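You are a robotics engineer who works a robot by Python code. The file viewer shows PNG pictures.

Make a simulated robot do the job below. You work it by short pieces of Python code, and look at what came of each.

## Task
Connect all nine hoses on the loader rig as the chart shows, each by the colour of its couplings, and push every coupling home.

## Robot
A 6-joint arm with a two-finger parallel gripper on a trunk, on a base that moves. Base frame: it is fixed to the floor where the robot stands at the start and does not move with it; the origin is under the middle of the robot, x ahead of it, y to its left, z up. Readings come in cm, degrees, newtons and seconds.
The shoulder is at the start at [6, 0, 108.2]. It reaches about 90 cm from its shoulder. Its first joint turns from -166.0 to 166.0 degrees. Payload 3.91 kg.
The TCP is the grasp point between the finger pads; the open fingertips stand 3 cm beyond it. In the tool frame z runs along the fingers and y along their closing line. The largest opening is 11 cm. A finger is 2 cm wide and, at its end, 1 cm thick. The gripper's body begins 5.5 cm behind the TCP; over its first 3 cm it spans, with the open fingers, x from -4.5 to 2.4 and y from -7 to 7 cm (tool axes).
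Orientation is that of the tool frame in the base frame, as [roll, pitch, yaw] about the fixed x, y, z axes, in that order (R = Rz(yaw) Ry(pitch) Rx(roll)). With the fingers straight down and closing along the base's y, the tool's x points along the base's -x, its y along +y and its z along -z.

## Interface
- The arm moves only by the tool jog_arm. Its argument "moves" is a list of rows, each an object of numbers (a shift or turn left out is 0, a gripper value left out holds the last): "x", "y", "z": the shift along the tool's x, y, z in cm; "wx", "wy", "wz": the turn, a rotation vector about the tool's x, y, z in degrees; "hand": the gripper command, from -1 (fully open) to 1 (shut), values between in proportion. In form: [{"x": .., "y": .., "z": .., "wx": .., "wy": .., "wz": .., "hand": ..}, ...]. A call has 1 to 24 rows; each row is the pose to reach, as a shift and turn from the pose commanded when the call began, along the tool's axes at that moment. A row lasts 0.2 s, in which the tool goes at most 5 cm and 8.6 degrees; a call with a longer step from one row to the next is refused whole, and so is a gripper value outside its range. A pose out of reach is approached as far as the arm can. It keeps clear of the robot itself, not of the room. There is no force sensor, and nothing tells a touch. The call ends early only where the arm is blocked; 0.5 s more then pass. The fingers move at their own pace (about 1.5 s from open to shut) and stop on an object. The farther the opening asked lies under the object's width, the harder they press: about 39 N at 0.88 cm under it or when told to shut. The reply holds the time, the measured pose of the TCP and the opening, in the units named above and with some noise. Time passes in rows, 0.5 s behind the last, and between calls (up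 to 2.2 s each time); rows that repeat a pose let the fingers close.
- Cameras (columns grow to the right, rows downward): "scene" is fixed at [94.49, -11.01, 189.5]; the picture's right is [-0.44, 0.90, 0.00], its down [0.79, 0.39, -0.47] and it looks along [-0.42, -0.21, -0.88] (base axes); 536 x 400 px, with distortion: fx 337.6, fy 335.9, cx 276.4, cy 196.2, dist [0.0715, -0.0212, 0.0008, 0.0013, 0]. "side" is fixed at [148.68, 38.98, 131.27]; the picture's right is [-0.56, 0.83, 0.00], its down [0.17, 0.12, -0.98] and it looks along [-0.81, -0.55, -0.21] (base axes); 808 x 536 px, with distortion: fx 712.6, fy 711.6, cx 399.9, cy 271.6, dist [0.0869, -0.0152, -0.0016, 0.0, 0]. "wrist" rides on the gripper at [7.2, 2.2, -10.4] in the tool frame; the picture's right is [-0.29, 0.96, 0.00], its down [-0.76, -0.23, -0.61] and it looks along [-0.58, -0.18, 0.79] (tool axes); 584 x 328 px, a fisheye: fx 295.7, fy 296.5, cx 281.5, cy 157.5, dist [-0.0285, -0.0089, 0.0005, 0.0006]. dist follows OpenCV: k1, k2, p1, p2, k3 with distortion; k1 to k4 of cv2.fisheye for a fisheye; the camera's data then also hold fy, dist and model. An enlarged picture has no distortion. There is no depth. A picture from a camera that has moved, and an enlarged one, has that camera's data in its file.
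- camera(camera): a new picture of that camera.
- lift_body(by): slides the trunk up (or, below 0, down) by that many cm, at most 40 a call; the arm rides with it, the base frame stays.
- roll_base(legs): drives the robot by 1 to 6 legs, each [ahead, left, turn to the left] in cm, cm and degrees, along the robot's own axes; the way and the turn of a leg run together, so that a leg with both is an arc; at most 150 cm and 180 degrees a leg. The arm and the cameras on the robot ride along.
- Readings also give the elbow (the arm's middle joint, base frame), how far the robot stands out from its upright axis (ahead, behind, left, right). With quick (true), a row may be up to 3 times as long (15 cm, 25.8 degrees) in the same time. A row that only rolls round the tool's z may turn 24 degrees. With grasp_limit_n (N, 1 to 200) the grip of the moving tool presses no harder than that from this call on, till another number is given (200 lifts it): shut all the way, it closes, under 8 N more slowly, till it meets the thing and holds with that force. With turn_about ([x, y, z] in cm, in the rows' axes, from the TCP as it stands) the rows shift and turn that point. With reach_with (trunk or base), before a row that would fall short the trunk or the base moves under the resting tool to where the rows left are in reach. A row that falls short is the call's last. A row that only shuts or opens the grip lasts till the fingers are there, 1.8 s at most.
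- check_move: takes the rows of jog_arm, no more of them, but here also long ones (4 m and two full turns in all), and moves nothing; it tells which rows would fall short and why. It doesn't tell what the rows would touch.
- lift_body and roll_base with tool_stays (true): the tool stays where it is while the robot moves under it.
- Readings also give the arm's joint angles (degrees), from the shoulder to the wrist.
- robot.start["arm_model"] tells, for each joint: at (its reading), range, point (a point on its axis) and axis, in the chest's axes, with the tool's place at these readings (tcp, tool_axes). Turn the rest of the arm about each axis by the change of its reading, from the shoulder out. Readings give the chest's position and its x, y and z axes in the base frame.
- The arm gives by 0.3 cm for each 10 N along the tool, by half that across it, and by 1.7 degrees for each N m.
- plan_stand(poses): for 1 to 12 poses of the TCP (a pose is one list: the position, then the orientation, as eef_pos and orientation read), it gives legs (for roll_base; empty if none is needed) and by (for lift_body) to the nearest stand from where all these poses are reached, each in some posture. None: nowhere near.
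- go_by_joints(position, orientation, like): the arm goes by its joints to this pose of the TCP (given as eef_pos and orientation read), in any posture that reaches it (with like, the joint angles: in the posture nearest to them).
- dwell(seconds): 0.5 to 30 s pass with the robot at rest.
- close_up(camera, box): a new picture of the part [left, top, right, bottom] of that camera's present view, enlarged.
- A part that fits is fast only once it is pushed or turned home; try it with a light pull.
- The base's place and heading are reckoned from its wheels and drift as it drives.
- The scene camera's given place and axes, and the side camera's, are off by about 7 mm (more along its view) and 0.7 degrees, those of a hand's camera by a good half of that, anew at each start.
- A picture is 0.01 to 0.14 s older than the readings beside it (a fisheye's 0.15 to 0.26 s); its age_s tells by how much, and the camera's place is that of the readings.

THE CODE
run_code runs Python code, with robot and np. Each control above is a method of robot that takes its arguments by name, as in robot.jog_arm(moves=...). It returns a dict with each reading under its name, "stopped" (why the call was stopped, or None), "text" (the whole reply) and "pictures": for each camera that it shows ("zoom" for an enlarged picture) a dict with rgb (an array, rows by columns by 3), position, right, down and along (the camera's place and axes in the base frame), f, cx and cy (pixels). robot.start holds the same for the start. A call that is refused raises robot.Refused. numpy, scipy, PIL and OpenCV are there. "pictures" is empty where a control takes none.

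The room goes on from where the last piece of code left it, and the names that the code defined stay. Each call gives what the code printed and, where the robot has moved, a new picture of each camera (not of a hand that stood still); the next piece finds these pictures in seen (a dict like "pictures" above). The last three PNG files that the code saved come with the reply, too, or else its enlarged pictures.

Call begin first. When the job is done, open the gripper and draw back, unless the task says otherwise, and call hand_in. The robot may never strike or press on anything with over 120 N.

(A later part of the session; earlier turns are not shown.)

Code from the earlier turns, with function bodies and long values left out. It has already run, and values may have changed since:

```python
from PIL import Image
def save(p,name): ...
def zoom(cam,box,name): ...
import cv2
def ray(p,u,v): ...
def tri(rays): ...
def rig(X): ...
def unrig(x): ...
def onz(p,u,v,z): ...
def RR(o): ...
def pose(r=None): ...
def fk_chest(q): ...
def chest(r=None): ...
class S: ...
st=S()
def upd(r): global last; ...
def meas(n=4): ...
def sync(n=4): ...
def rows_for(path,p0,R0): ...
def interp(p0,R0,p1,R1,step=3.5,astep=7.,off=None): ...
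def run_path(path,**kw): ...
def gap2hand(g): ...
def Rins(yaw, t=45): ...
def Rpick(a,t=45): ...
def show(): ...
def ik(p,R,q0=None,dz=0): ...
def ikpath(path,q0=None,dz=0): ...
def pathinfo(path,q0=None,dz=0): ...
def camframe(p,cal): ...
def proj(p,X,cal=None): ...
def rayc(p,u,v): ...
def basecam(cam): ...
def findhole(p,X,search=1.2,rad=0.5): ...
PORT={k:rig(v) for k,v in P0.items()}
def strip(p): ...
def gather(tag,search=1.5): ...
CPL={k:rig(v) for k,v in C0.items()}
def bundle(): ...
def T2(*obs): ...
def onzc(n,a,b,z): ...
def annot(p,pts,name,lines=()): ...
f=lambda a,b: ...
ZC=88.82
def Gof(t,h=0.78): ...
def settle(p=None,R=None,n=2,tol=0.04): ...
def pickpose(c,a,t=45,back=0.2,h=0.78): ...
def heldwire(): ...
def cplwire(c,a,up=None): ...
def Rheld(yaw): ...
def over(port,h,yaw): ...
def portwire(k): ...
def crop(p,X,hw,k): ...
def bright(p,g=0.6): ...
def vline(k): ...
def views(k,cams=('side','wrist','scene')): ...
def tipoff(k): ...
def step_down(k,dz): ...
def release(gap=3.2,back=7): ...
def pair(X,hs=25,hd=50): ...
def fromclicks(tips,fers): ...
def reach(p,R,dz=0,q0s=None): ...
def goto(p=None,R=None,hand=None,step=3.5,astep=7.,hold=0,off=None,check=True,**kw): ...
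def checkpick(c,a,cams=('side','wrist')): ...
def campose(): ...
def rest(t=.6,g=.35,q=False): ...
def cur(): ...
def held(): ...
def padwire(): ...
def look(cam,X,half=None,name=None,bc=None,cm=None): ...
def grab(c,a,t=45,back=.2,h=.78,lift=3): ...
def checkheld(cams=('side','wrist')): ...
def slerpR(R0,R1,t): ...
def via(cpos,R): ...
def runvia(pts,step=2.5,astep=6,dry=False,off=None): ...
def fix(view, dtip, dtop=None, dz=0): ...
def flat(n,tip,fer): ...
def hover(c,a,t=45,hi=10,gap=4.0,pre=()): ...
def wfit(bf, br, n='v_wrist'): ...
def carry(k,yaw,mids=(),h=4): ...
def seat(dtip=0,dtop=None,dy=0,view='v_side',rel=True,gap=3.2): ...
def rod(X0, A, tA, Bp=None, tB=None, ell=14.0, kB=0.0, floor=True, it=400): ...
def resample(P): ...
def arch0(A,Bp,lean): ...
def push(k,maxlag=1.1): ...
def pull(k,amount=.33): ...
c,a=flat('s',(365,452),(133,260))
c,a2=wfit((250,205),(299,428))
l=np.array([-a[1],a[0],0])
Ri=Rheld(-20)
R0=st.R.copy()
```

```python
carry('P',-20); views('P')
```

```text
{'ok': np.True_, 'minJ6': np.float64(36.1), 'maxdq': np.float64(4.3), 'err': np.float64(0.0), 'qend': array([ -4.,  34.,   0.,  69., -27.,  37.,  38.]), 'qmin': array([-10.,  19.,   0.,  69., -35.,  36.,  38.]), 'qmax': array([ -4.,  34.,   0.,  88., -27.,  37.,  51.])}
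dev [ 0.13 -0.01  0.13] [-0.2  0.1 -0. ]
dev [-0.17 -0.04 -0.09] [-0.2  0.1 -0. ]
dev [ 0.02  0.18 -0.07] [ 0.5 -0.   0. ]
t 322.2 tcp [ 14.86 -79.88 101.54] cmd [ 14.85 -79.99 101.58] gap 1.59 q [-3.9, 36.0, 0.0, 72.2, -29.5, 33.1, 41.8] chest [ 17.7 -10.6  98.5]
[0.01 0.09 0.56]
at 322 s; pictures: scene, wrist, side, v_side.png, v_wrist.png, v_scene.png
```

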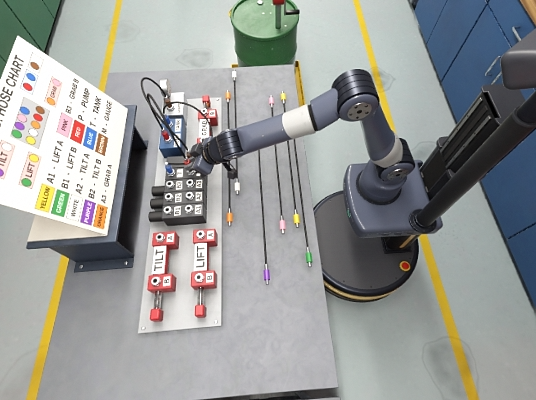

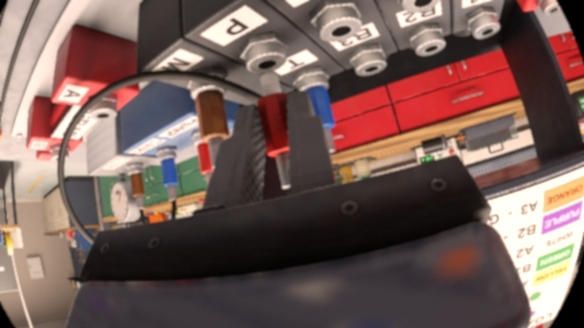

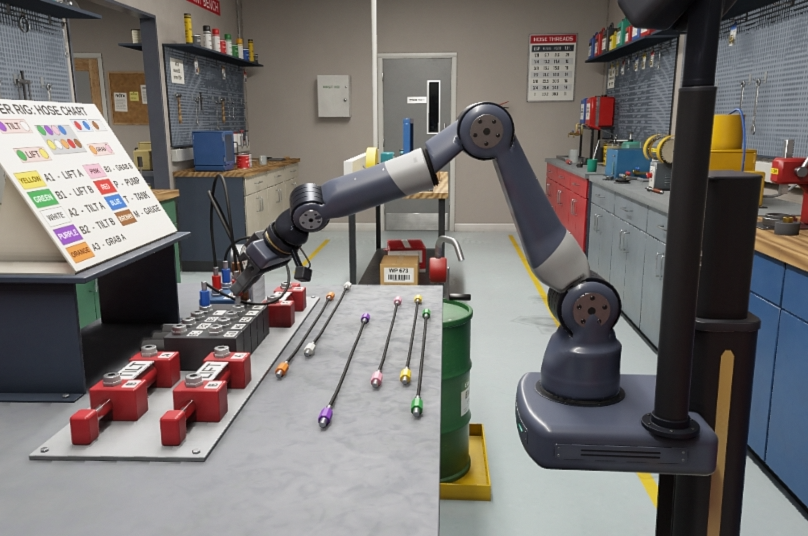

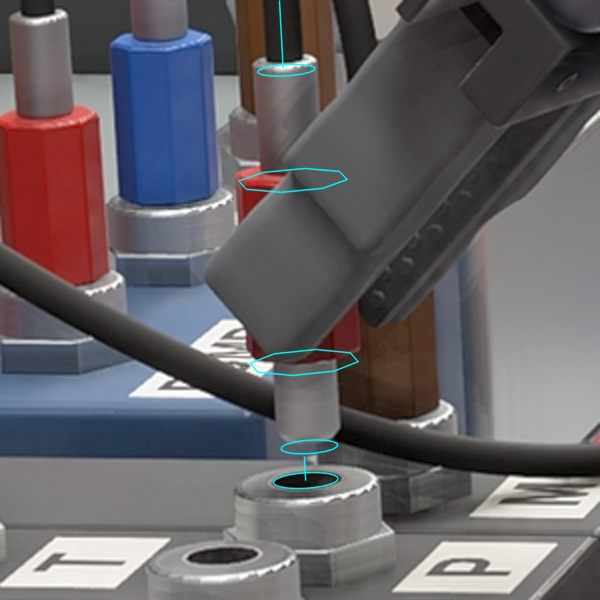

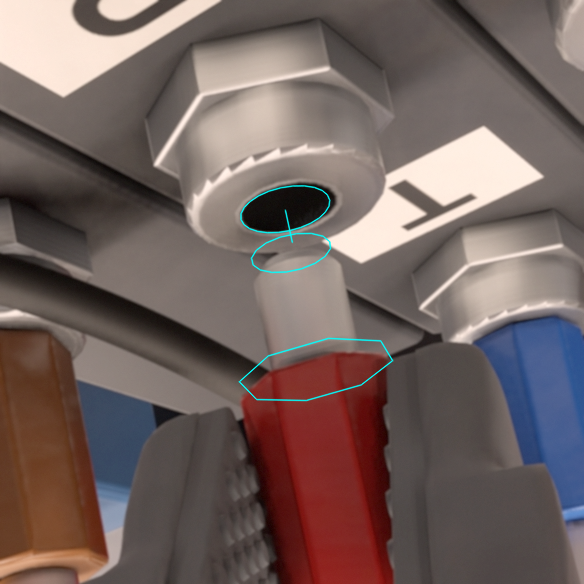

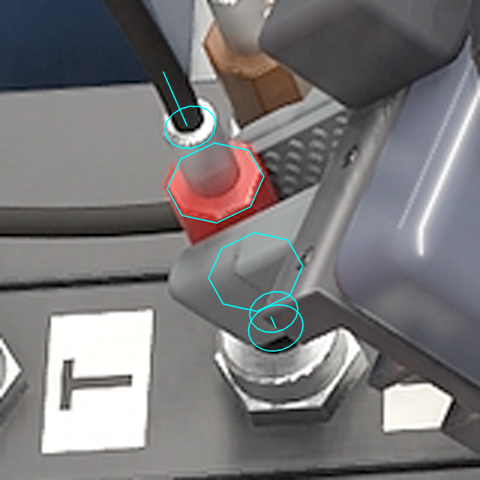

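```python
fix('v_side',-2,-1,dz=-8)
if seat(dy=.02,gap=2.6):
    goto(st.p+[3,8,4]); goto([34,-58,110],Rins(-20,30)); rest(); show()
    look('side',[5,-82,106],half=100,name='d'); look('scene',[5,-82,104],half=65,name='s')
```

```text
in hand [-0.37  0.    2.63] [ 0.704 -0.     0.71 ] px/cm 52.4
dev [-0.08 -0.08 -0.06] [-0.1  0.1  0. ]
  tip [ 0.05 -0.01 -0.27] lag [ 0.06 -0.01  0.03] gap 1.59
  tip [ 0.01  0.06 -0.45] lag [0.03 0.08 0.24] gap 1.59
  tip [-0.04  0.03 -0.84] lag [-0.03  0.04  0.25] gap 1.59
  tip [-0.04  0.02 -0.89] lag [-0.03  0.07  0.59] gap 1.59
  tip [ 0.    0.04 -1.03] lag [0.02 0.1  0.69] gap 1.59
  tip [-0.02 -0.01 -1.42] lag [0.   0.05 0.55] gap 1.59
  tip [ 0.01  0.04 -1.44] lag [0.03 0.11 0.78] gap 1.59
seated
pull: tip -1.44 -> -1.34 lag [ 0.05 -0.12 -0.19]
holds True
dev [ 0.06  0.13 -0.12] [-0.  -0.2 -0.1]
dev [ 0.03 -0.   -0.12] [-0.1  0.2 -0.4]
t 339.6 tcp [ 34.03 -58.   109.88] cmd [ 34.01 -58.   109.96] gap 2.55 q [-33.6, 11.9, 0.0, 85.0, -25.9, 66.0, 59.5] chest [ 17.9 -10.5  98.6]
at 340 s; pictures: scene, wrist, side, v_wrist.png, d.png, s.png
```

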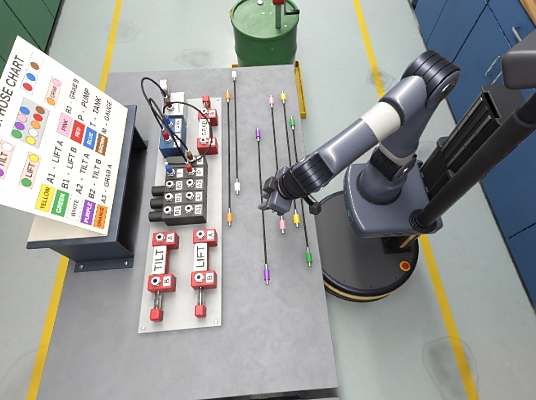

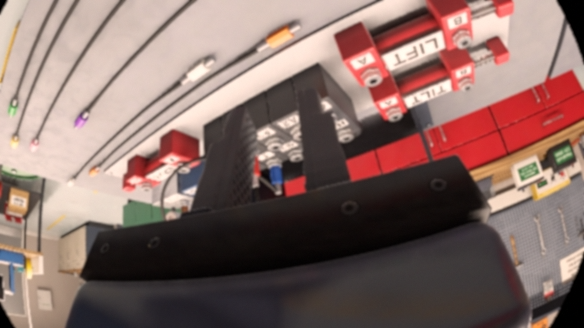

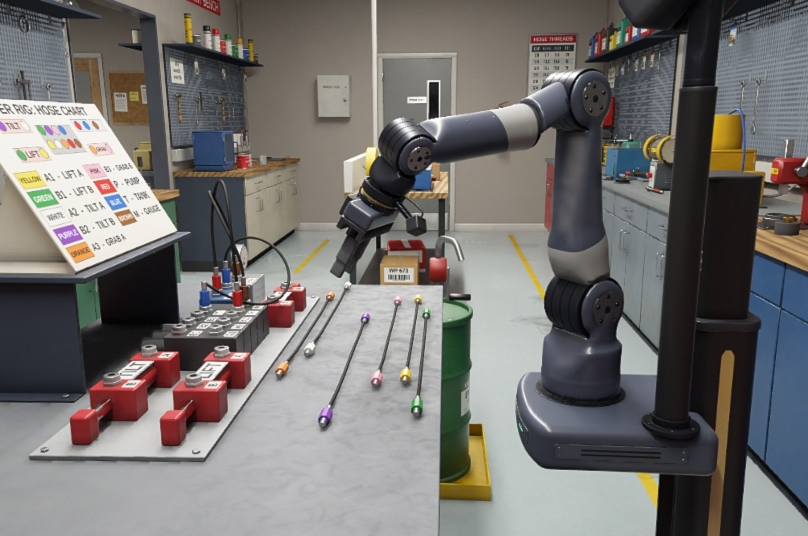

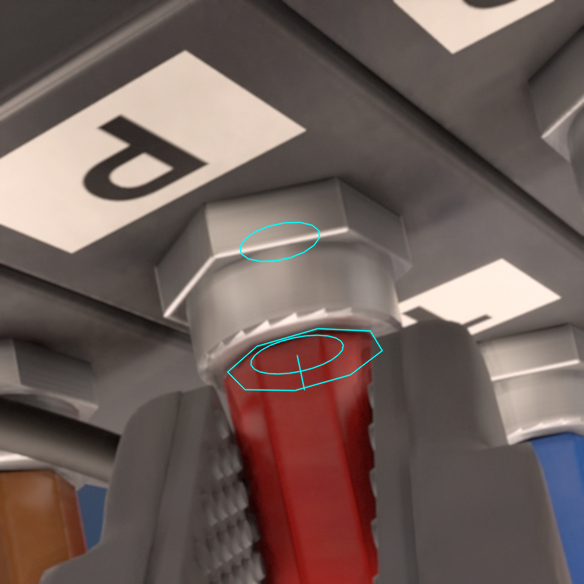

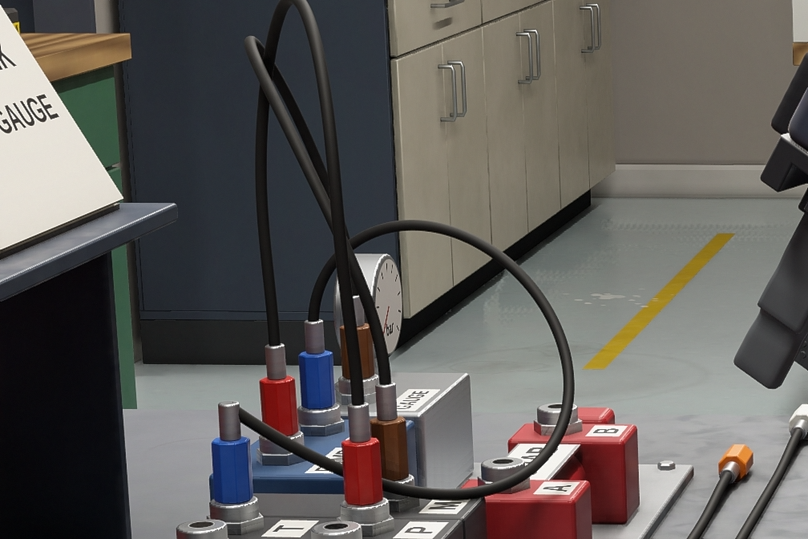

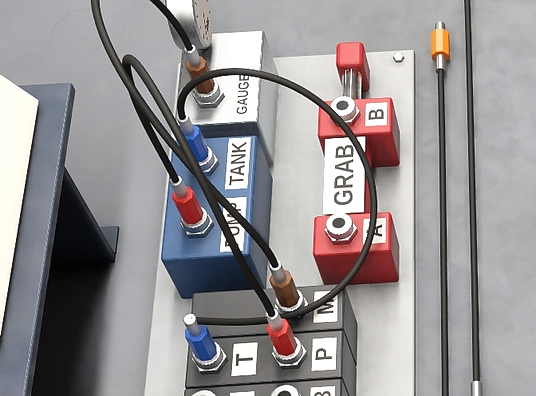

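```python
c=np.array([-19.95,-52.55,ZC]); a=(CPL['pink2']-CPL['pink1']); a[2]=0; a/=np.linalg.norm(a); print(a)
hover(c,a,pre=[(np.array([10,-56,108.]),Rins(0,20))],gap=3.6)
```

```text
[-0.99971944  0.02368641  0.        ]
{'ok': np.True_, 'minJ6': np.float64(52.0), 'maxdq': np.float64(11.6), 'err': np.float64(0.0), 'qend': array([ 29.,  26.,   0.,  89., -52.,  52., -90.]), 'qmin': array([-28.,   4.,   0.,  84., -52.,  52., -90.]), 'qmax': array([29., 26.,  0., 94.,  5., 72., 51.])}
dev [-0.11 -0.34 -0.03] [ 0.1 -0.1  0.2]
dev [ 0.24 -0.09 -0.01] [-0.  -0.2  0.2]
t 348.8 tcp [-18.09 -52.68  93.36] cmd [-18.25 -52.62  93.37] gap 3.6 q [28.9, 32.9, 0.0, 94.3, -60.1, 45.3, -77.6] chest [ 17.6 -10.5  98.3]
at 349 s; pictures: scene, wrist, side, v_side.png, v_wrist.png
```

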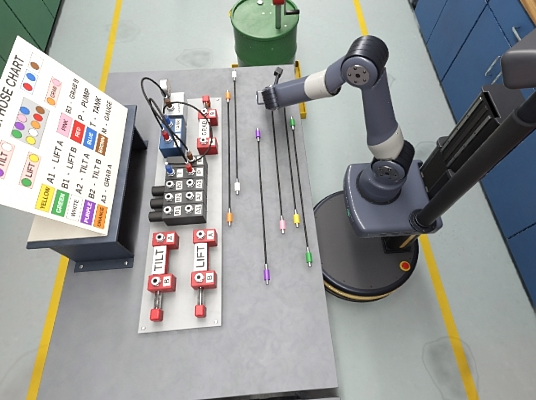

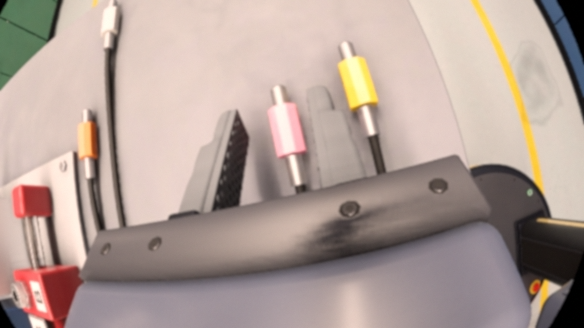

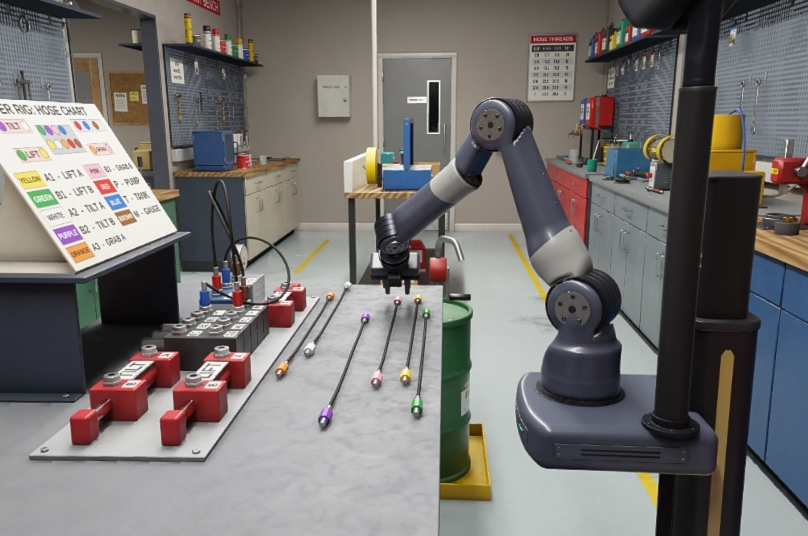

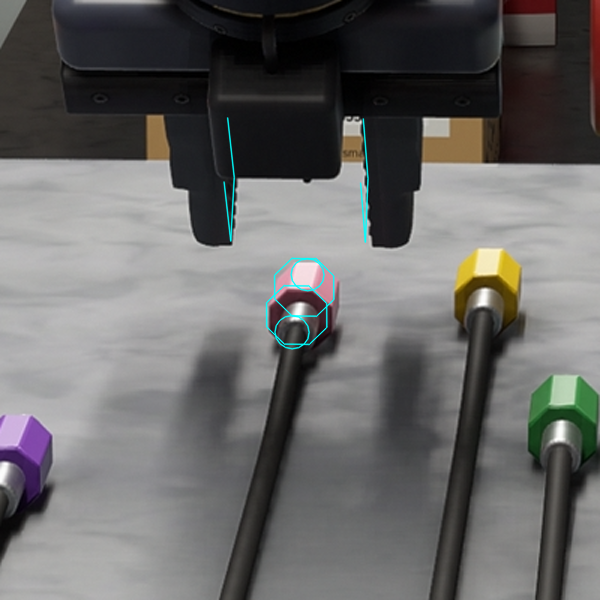

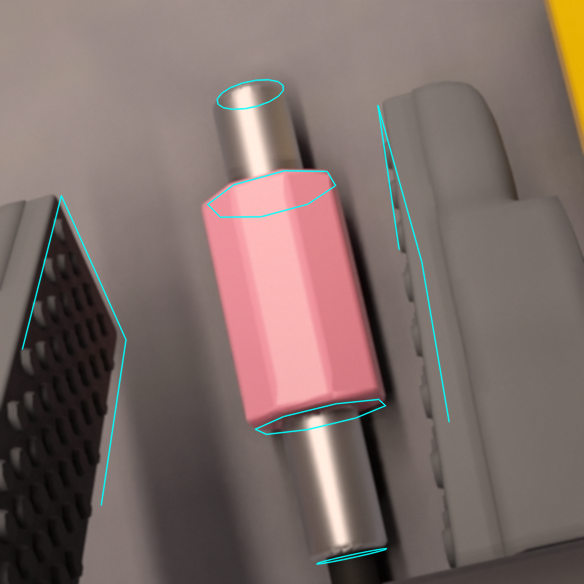

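```python
grab(c+.05*a,a)
carry('GRABB',5,[([-20,-53,97],.3),([-19.5,-54,103],.75),([-16,-66,104],1)]); views('GRABB')
```

```text
dev [-0.21  0.16  0.  ] [ 0.1  0.2 -0.1]
dev [ 0.01 -0.12 -0.07] [-0.   0.2  0. ]
dev [-0.02  0.01 -0.03] [0.  0.1 0.1]
t 355.3 tcp [-18.48 -52.52  93.84] cmd [-18.47 -52.53  93.86] gap 1.54 q [29.2, 32.6, 0.0, 93.9, -59.8, 45.9, -78.4] chest [ 17.6 -10.5  98.3]
in hand [-0.37  0.    2.54] [0.705 0.    0.709]
{'ok': np.True_, 'minJ6': np.float64(46.5), 'maxdq': np.float64(7.1), 'err': np.float64(0.0), 'qend': array([ 33.,  41.,   0.,  60.,  37.,  48., -57.]), 'qmin': array([ 30.,  25.,   0.,  60., -52.,  46., -93.]), 'qmax': array([ 53.,  41.,   0.,  92.,  43.,  63., -57.])}
dev [-0.18 -0.1  -0.11] [-0.2  0.1  0.2]
dev [ 0.06 -0.19 -0.14] [-0.1 -0.  -0.3]
dev [-0.02 -0.05  0.06] [-0.1  0.1  0.1]
t 365.1 tcp [-11.8  -75.78 100.27] cmd [-11.79 -75.74 100.23] gap 1.57 q [33.0, 43.2, 0.0, 62.7, 40.3, 44.0, -61.8] chest [ 17.6 -10.6  98.3]
[-0.01 -0.02  0.62]
at 365 s; pictures: scene, wrist, side, v_side.png, v_wrist.png, v_scene.png
```

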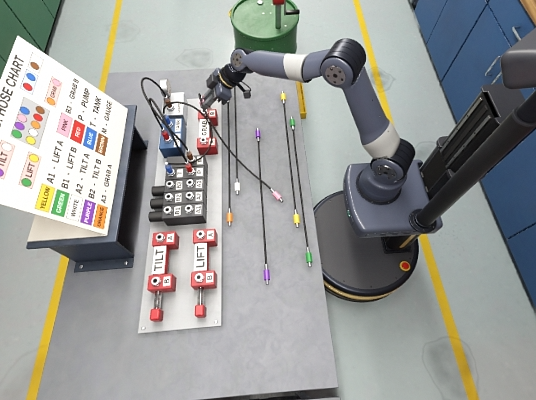

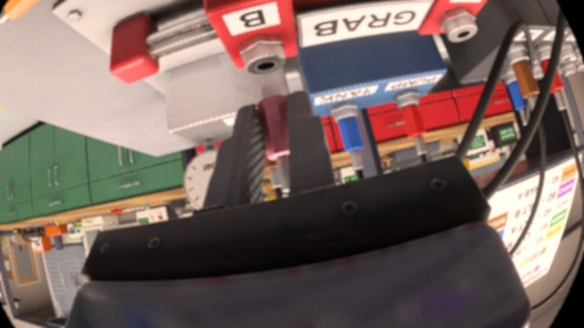

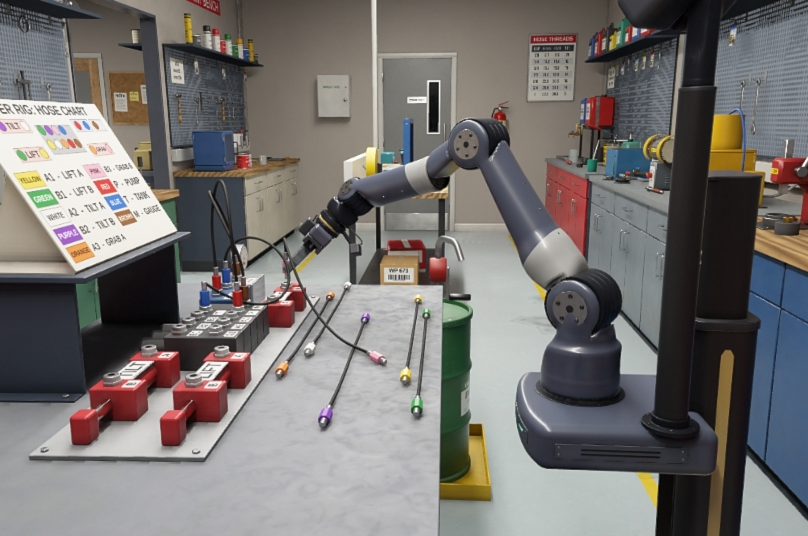

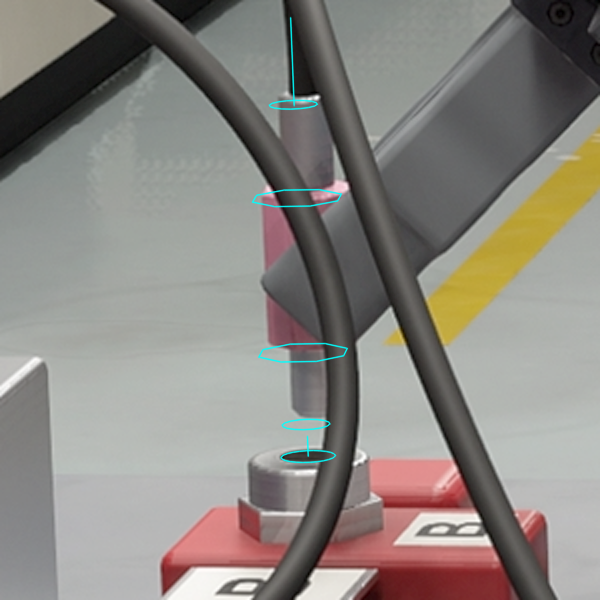

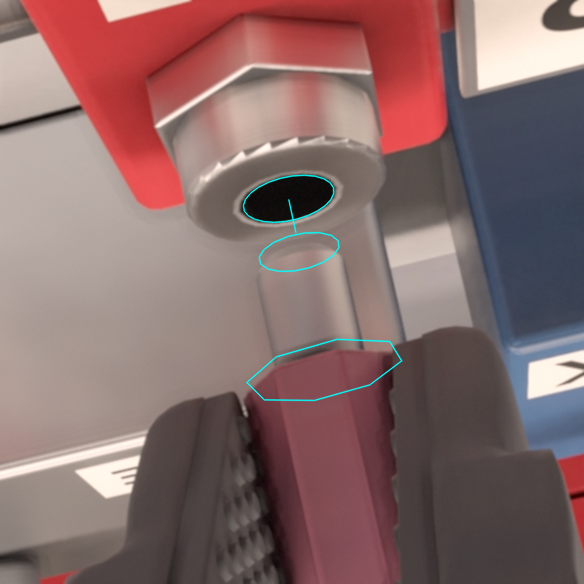

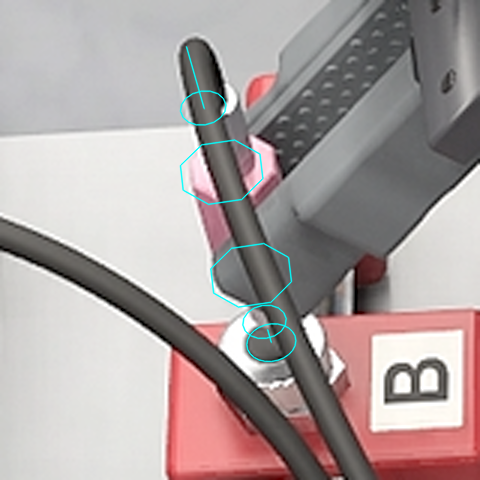

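```python
fix('v_side',10.5,11.5,dz=-9)
if seat(dy=0):
    goto(st.p+[-2,5,5]); goto([-8,-56,114],Rins(-10,30)); rest(); show()
    pair([23,-53.5,ZC])
```

```text
in hand [-0.34 -0.    2.27] [ 0.703 -0.     0.711] px/cm 52.8
dev [0.04 0.04 0.12] [0.3 0.  0.2]
  tip [ 0.08  0.12 -0.19] lag [0.08 0.1  0.11] gap 1.57
  tip [-0.09 -0.02 -0.35] lag [-0.07 -0.01  0.34] gap 1.57
  tip [-0.09 -0.13 -0.68] lag [-0.07 -0.1   0.41] gap 1.57
  tip [-0.12 -0.08 -0.93] lag [-0.12 -0.02  0.54] gap 1.57
  tip [-0.09 -0.12 -1.05] lag [-0.08 -0.05  0.67] gap 1.57
  tip [-0.06 -0.04 -1.28] lag [-0.07  0.02  0.69] gap 1.57
  tip [-0.05 -0.04 -1.29] lag [-0.06  0.03  0.93] gap 1.57
seated
pull: tip -1.29 -> -1.28 lag [-0.07 -0.04 -0.28]
holds True
dev [-0.05  0.11  0.11] [ 0.1 -0.1 -0. ]
dev [-0.02 -0.1   0.03] [-0.1  0.1  0. ]
t 381.5 tcp [ -8.02 -56.1  114.03] cmd [ -8.01 -56.04 114.01] gap 3.15 q [37.6, 11.2, 0.0, 78.7, 15.7, 64.1, -32.7] chest [ 17.7 -10.6  98.4]
at 381 s; pictures: scene, wrist, side, v_wrist.png, s.png, d.png
```

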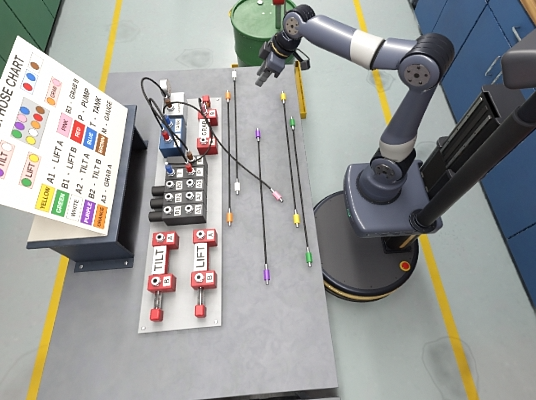

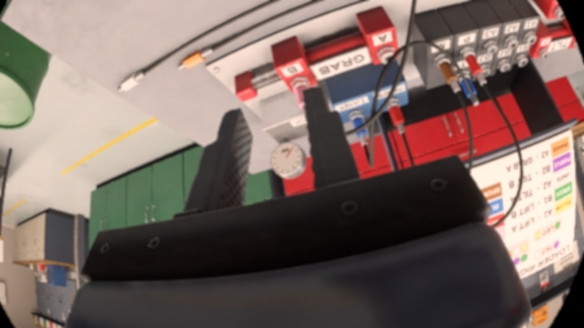

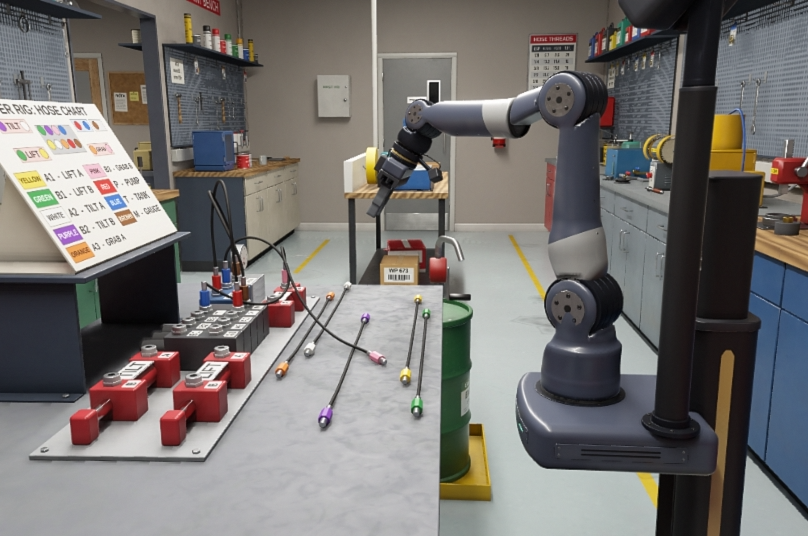

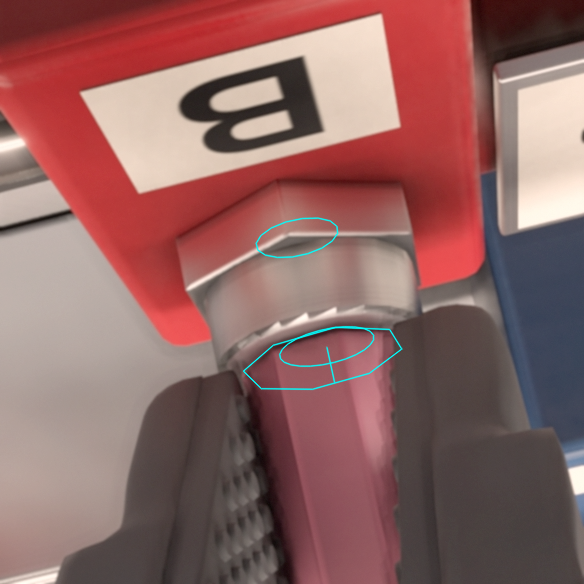

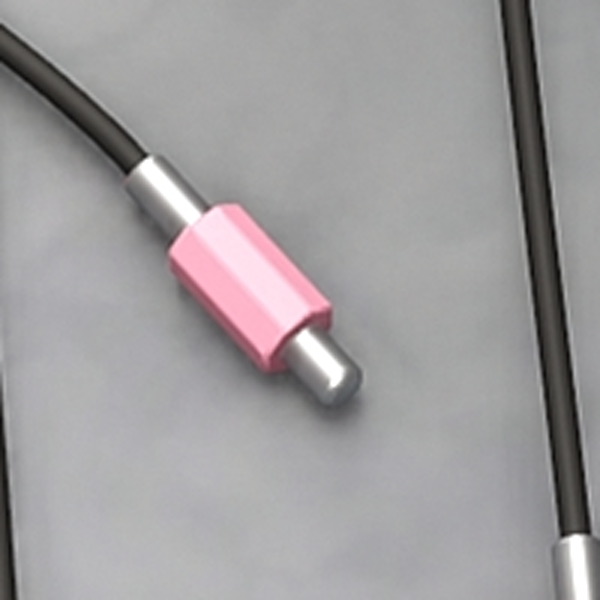

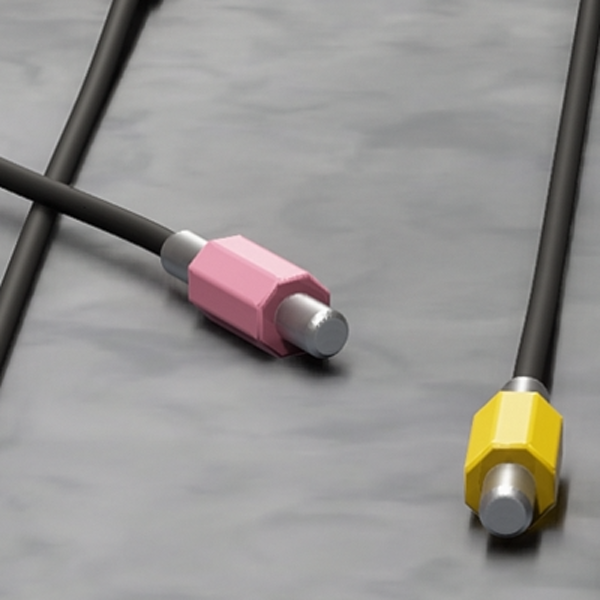

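```python
def seatcheck(ks,name='chk',cam='side',hw=110):
    tiles=[]
    for k in ks:
        X=PORT[k]+[0,0,2.2]; p=crop(look(cam,X,half=67 if cam=='side' else 45),X,hw if cam=='side' else 60,1.5 if cam=='side' else 2.75); p=bright(p,.8)
        annot(p,[],'tmp',[w for i,w in enumerate(cplwire(PORT[k]+[0,0,1.5],[0,0,-1.],[1.,0,0])) if i!=2])
        im=np.array(Image.open('tmp.png')); cv2.putText(im,k,(4,16),cv2.FONT_HERSHEY_SIMPLEX,.55,(255,255,0),2); tiles.append(im)
    while len(tiles)%3: tiles.append(np.zeros_like(tiles[0]))
    Image.fromarray(np.vstack([np.hstack(tiles[i:i+3]) for i in range(0,len(tiles),3)])).save(name+'.png')
import os
seatcheck(['GRABB','P','T']); os.remove('tmp.png')
c,a=fromclicks([('s',342,389),('d',328,337)],[('s',143,173),('d',176,251)])
c,a=flat('s',(342,389),(143,173))
hover(c,a,gap=3.6)
```

```text
c [ 22.56 -54.44  88.75] a [ 0.825  0.565 -0.019] L 6.03 err 0.05 0.0 az 34.4
c [ 22.6  -54.48  88.82] a [0.833 0.553 0.   ] L 6.05
{'ok': np.True_, 'minJ6': np.float64(68.0), 'maxdq': np.float64(7.7), 'err': np.float64(0.0), 'qend': array([  9.,  33.,   0.,  78.,  31., 101.,  43.]), 'qmin': array([  9.,  12.,   0.,  76.,   7.,  68., -24.]), 'qmax': array([ 34.,  33.,   0.,  79.,  31., 101.,  43.])}
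dev [-0.1   0.09  0.3 ] [ 0.2 -0.   0.1]
dev [ 0.2  -0.12 -0.2 ] [-0.1 -0.1 -0. ]
t 388.1 tcp [ 21.45 -55.49  93.17] cmd [ 21.32 -55.41  93.3 ] gap 3.6 q [8.6, 39.5, 0.0, 83.2, 30.9, 91.5, 37.5] chest [ 17.7 -10.7  98.4]
at 388 s; pictures: scene, wrist, side, chk.png, v_side.png, v_wrist.png
```

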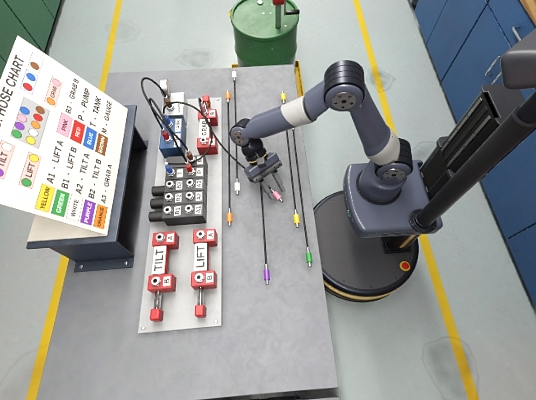

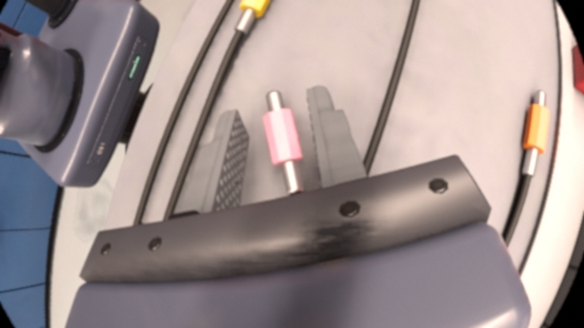

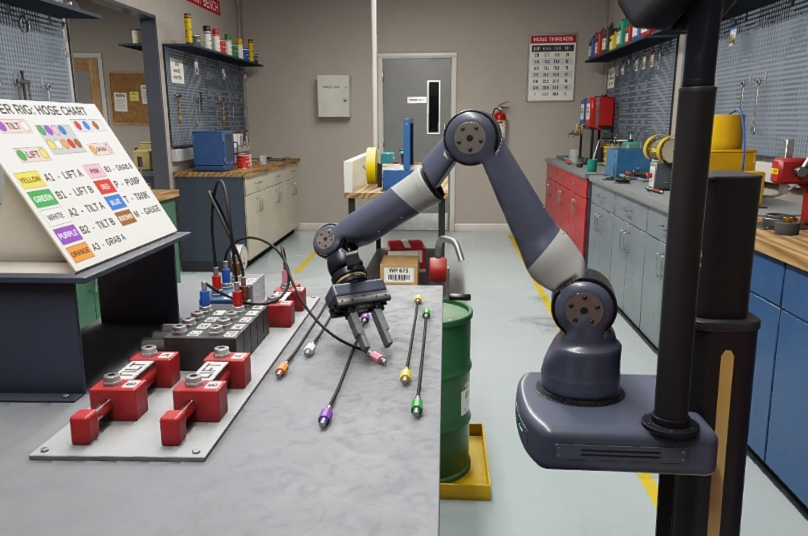

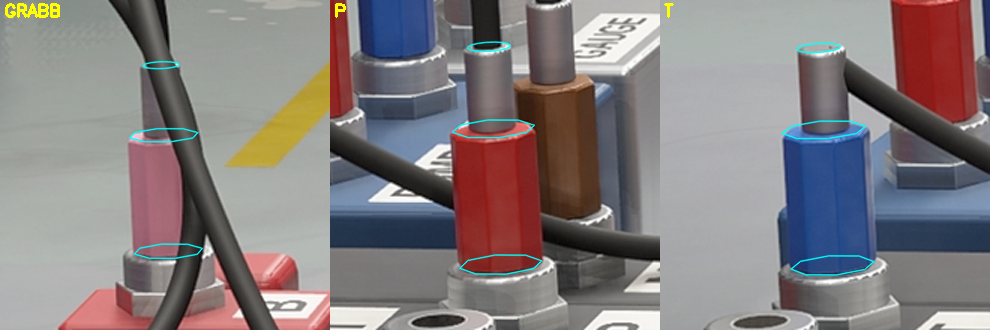

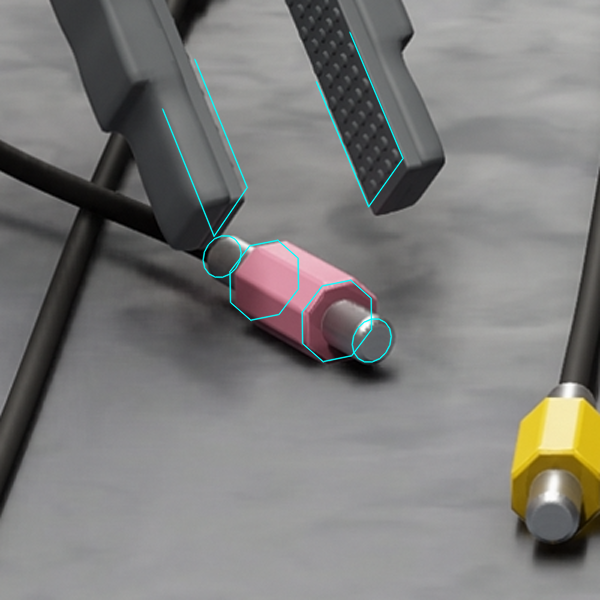

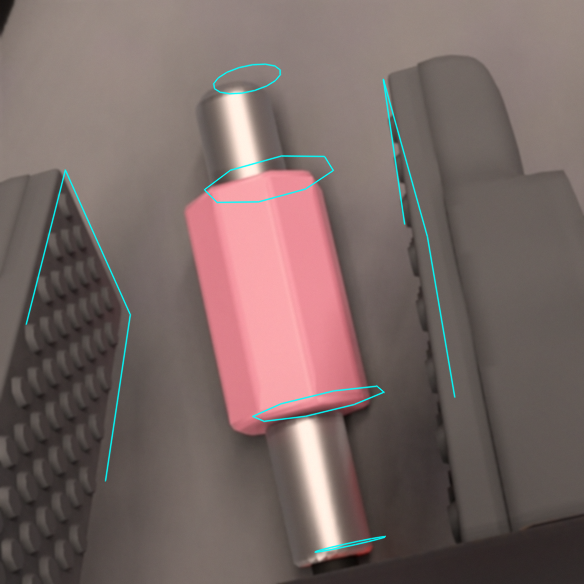

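```python
c,a2=wfit((249,192),(299,418))
grab(c,a,back=.35)
carry('B3',-40,[([22,-56,96],.3),([21.5,-63,103],.8),([22,-76,106],1)]); views('B3')
```

```text
c [ 22.35 -54.29  88.82] a [0.832 0.555 0.   ] L 3.03
dev [ 0.04  0.03 -0.01] [-0.1 -0.1 -0. ]
dev [0.02 0.   0.  ] [0.  0.  0.1]
dev [-0.03  0.02 -0.04] [0.  0.  0.1]
t 394.8 tcp [ 20.87 -55.24  93.83] cmd [ 20.88 -55.25  93.85] gap 1.59 q [9.3, 39.0, 0.0, 82.8, 30.5, 92.6, 37.5] chest [ 17.7 -10.7  98.4]
in hand [-0.21  0.    2.68] [0.707 0.    0.707]
{'ok': np.True_, 'minJ6': np.float64(60.2), 'maxdq': np.float64(6.2), 'err': np.float64(0.0), 'qend': array([-13.,  52.,   0.,  39., -38.,  63.,  61.]), 'qmin': array([-19.,  17.,   0.,  39., -44.,  60.,  39.]), 'qmax': array([ 8., 52.,  0., 87., 28., 90., 74.])}
dev [-0.08  0.1  -0.  ] [-0.2  0.1  0.1]
dev [ 0.01 -0.06 -0.06] [-0.2  0.1  0.1]
dev [ 0.13 -0.05  0.01] [ 0.6 -0.  -0.1]
t 405.4 tcp [ 20.03 -87.03 101.63] cmd [ 19.95 -87.   101.63] gap 1.59 q [-12.5, 53.1, 0.0, 42.7, -39.6, 59.5, 64.1] chest [ 17.7 -10.6  98.3]
[0.05 0.02 0.59]
at 405 s; pictures: scene, wrist, side, v_side.png, v_wrist.png, v_scene.png
```

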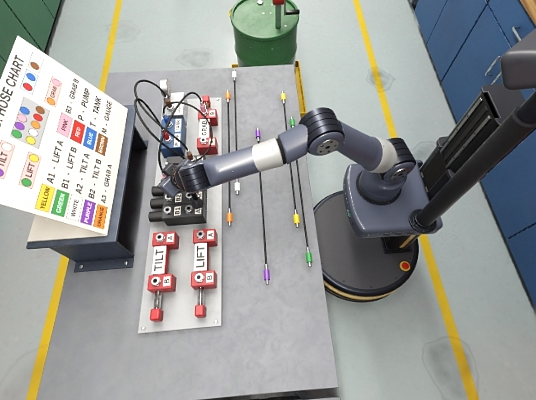

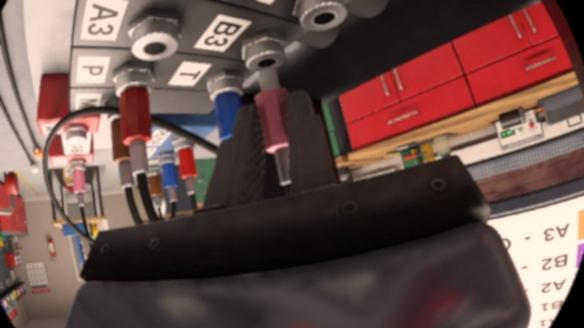

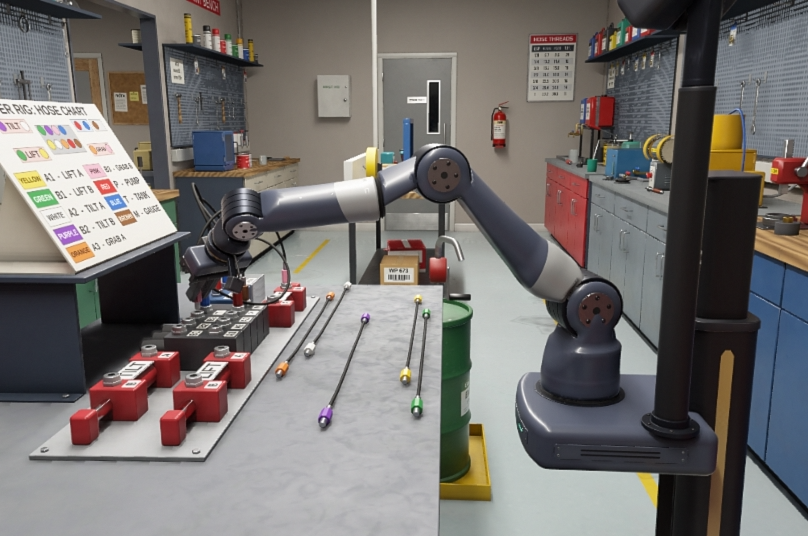

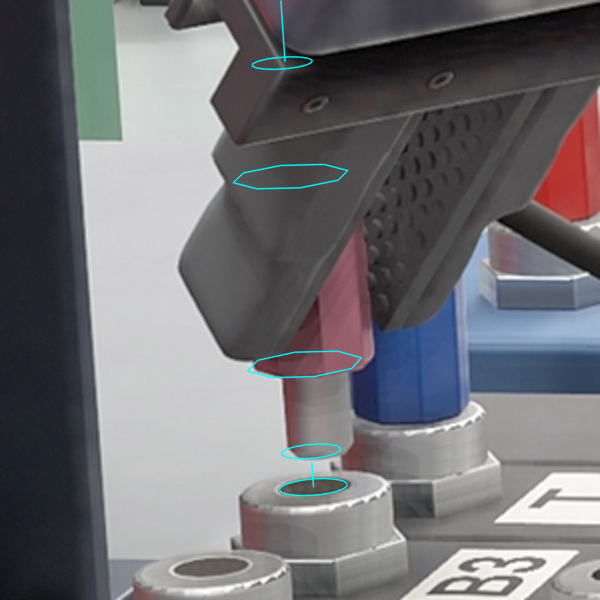

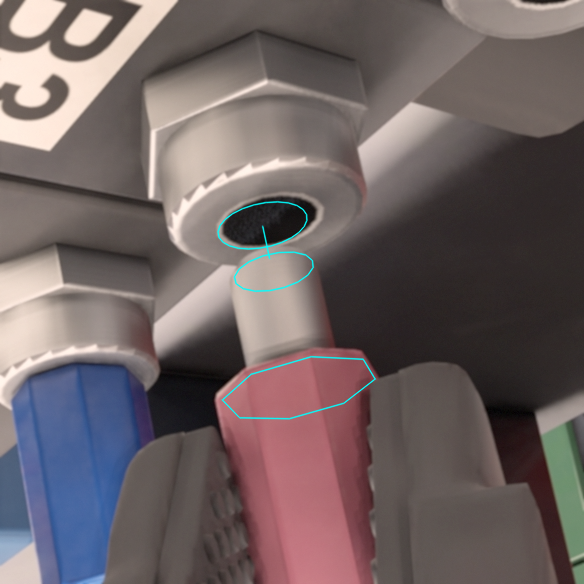

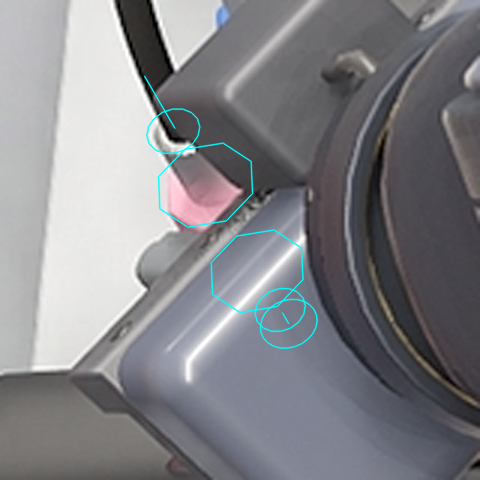

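```python
fix('v_side',6,6,dz=2)
if seat(dy=-.04,gap=2.8):
    goto(st.p+[7,8,3]); goto([38,-58,110],Rins(-20,30)); rest(); show()
    look('side',[5,-82,106],half=100,name='d'); look('scene',[5,-82,104],half=65,name='s')
```

```text
in hand [-0.07  0.    2.58] [ 0.707 -0.     0.707] px/cm 35.6
dev [-0.1  -0.02  0.11] [ 0.1  0.1 -0.1]
  tip [-0.06 -0.01 -0.2 ] lag [-0.05 -0.02  0.1 ] gap 1.59
  tip [ 0.05  0.12 -0.43] lag [0.08 0.11 0.26] gap 1.59
  tip [ 0.02  0.14 -0.76] lag [0.04 0.13 0.33] gap 1.59
  tip [ 0.09  0.1  -0.99] lag [0.1  0.13 0.49] gap 1.59
  tip [ 0.07 -0.01 -0.85] lag [0.1  0.01 0.88] gap 1.59
  tip [-0.07  0.16 -1.36] lag [-0.05  0.19  0.62] gap 1.59
  tip [-0.02  0.1  -1.43] lag [0.03 0.14 0.79] gap 1.59
seated
pull: tip -1.43 -> -1.44 lag [ 0.18 -0.07 -0.29]
holds True
dev [-0.01 -0.01 -0.15] [ 0.  -0.1  0.1]
dev [ 0.1  -0.09 -0.14] [ 0.1 -0.1 -0.3]
t 423.6 tcp [ 38.1  -58.09 109.86] cmd [ 38.04 -58.03 109.95] gap 2.8 q [-38.2, 15.4, 0.0, 80.7, -26.7, 68.7, 63.6] chest [ 17.9 -10.5  98.4]
at 424 s; pictures: scene, wrist, side, v_wrist.png, d.png, s.png
```

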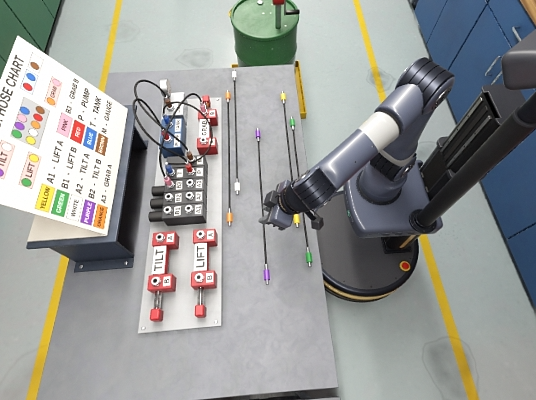

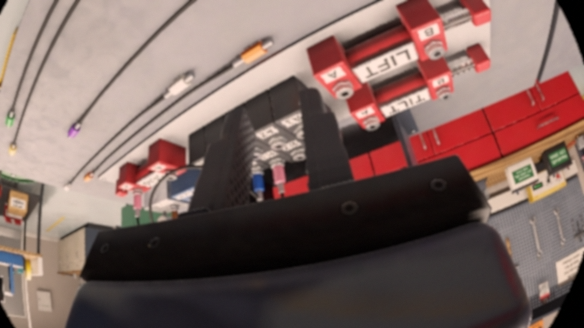

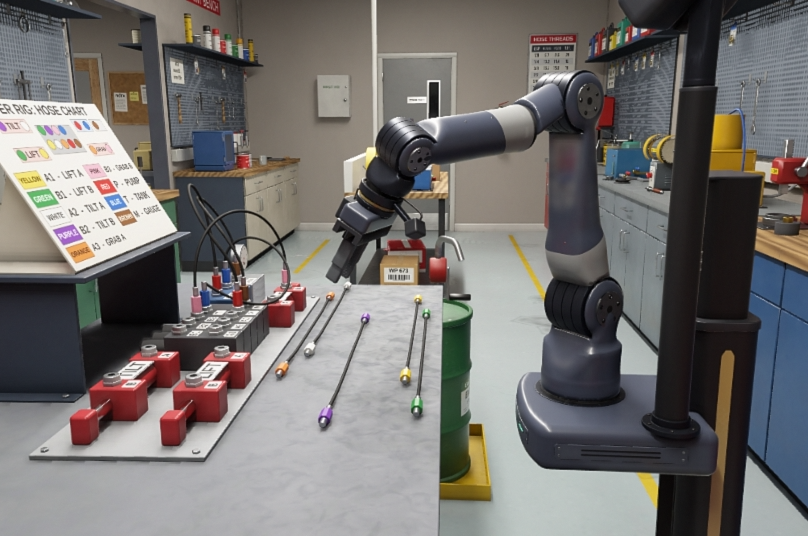

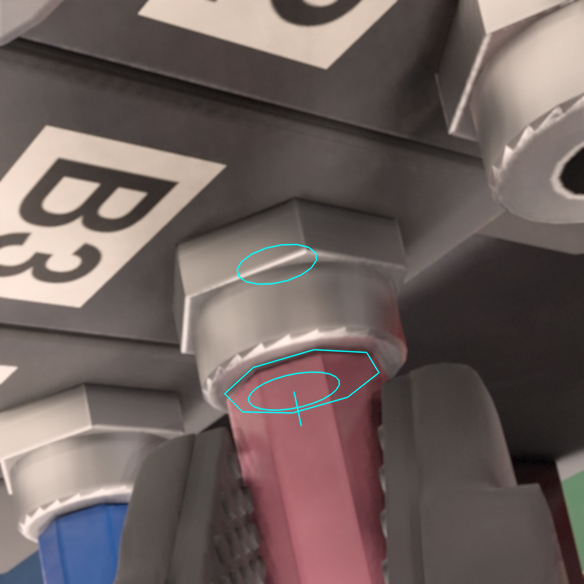

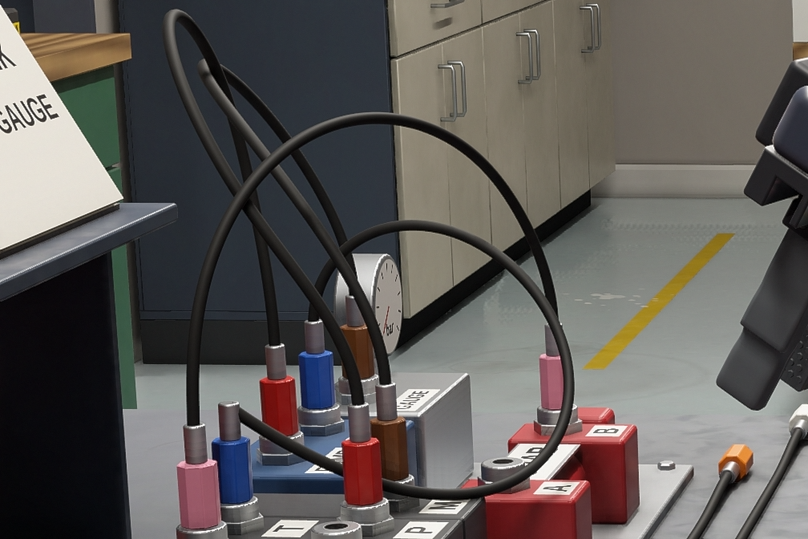

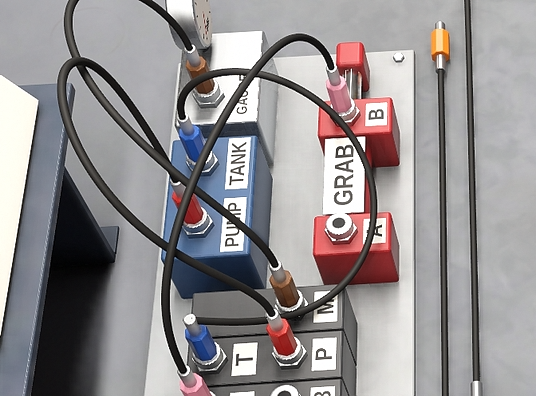

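```python
c=np.array([-4.2,-59.0,ZC]); a=(CPL['purple2']-CPL['purple1']); a[2]=0; a/=np.linalg.norm(a); print(a)
hover(c,a,pre=[(np.array([18,-56,106.]),Rins(0,15))],gap=3.8)
```

```text
[-0.99972421  0.02348414  0.        ]
{'ok': np.True_, 'minJ6': np.float64(62.4), 'maxdq': np.float64(11.3), 'err': np.float64(0.0), 'qend': array([  6.,  27.,   0.,  87., -49.,  68., -76.]), 'qmin': array([-33.,   7.,   0.,  83., -49.,  62., -76.]), 'qmax': array([ 6., 27.,  0., 93., -0., 78., 55.])}
dev [ 0.03 -0.19  0.06] [-0.1 -0.1 -0.3]
dev [0.06 0.1  0.02] [0.2 0.2 0.1]
t 432.4 tcp [ -2.53 -58.94  93.39] cmd [ -2.57 -59.    93.38] gap 3.79 q [6.0, 34.1, 0.0, 92.6, -53.6, 61.3, -65.7] chest [ 17.7 -10.6  98.4]
at 432 s; pictures: scene, wrist, side, v_side.png, v_wrist.png
```

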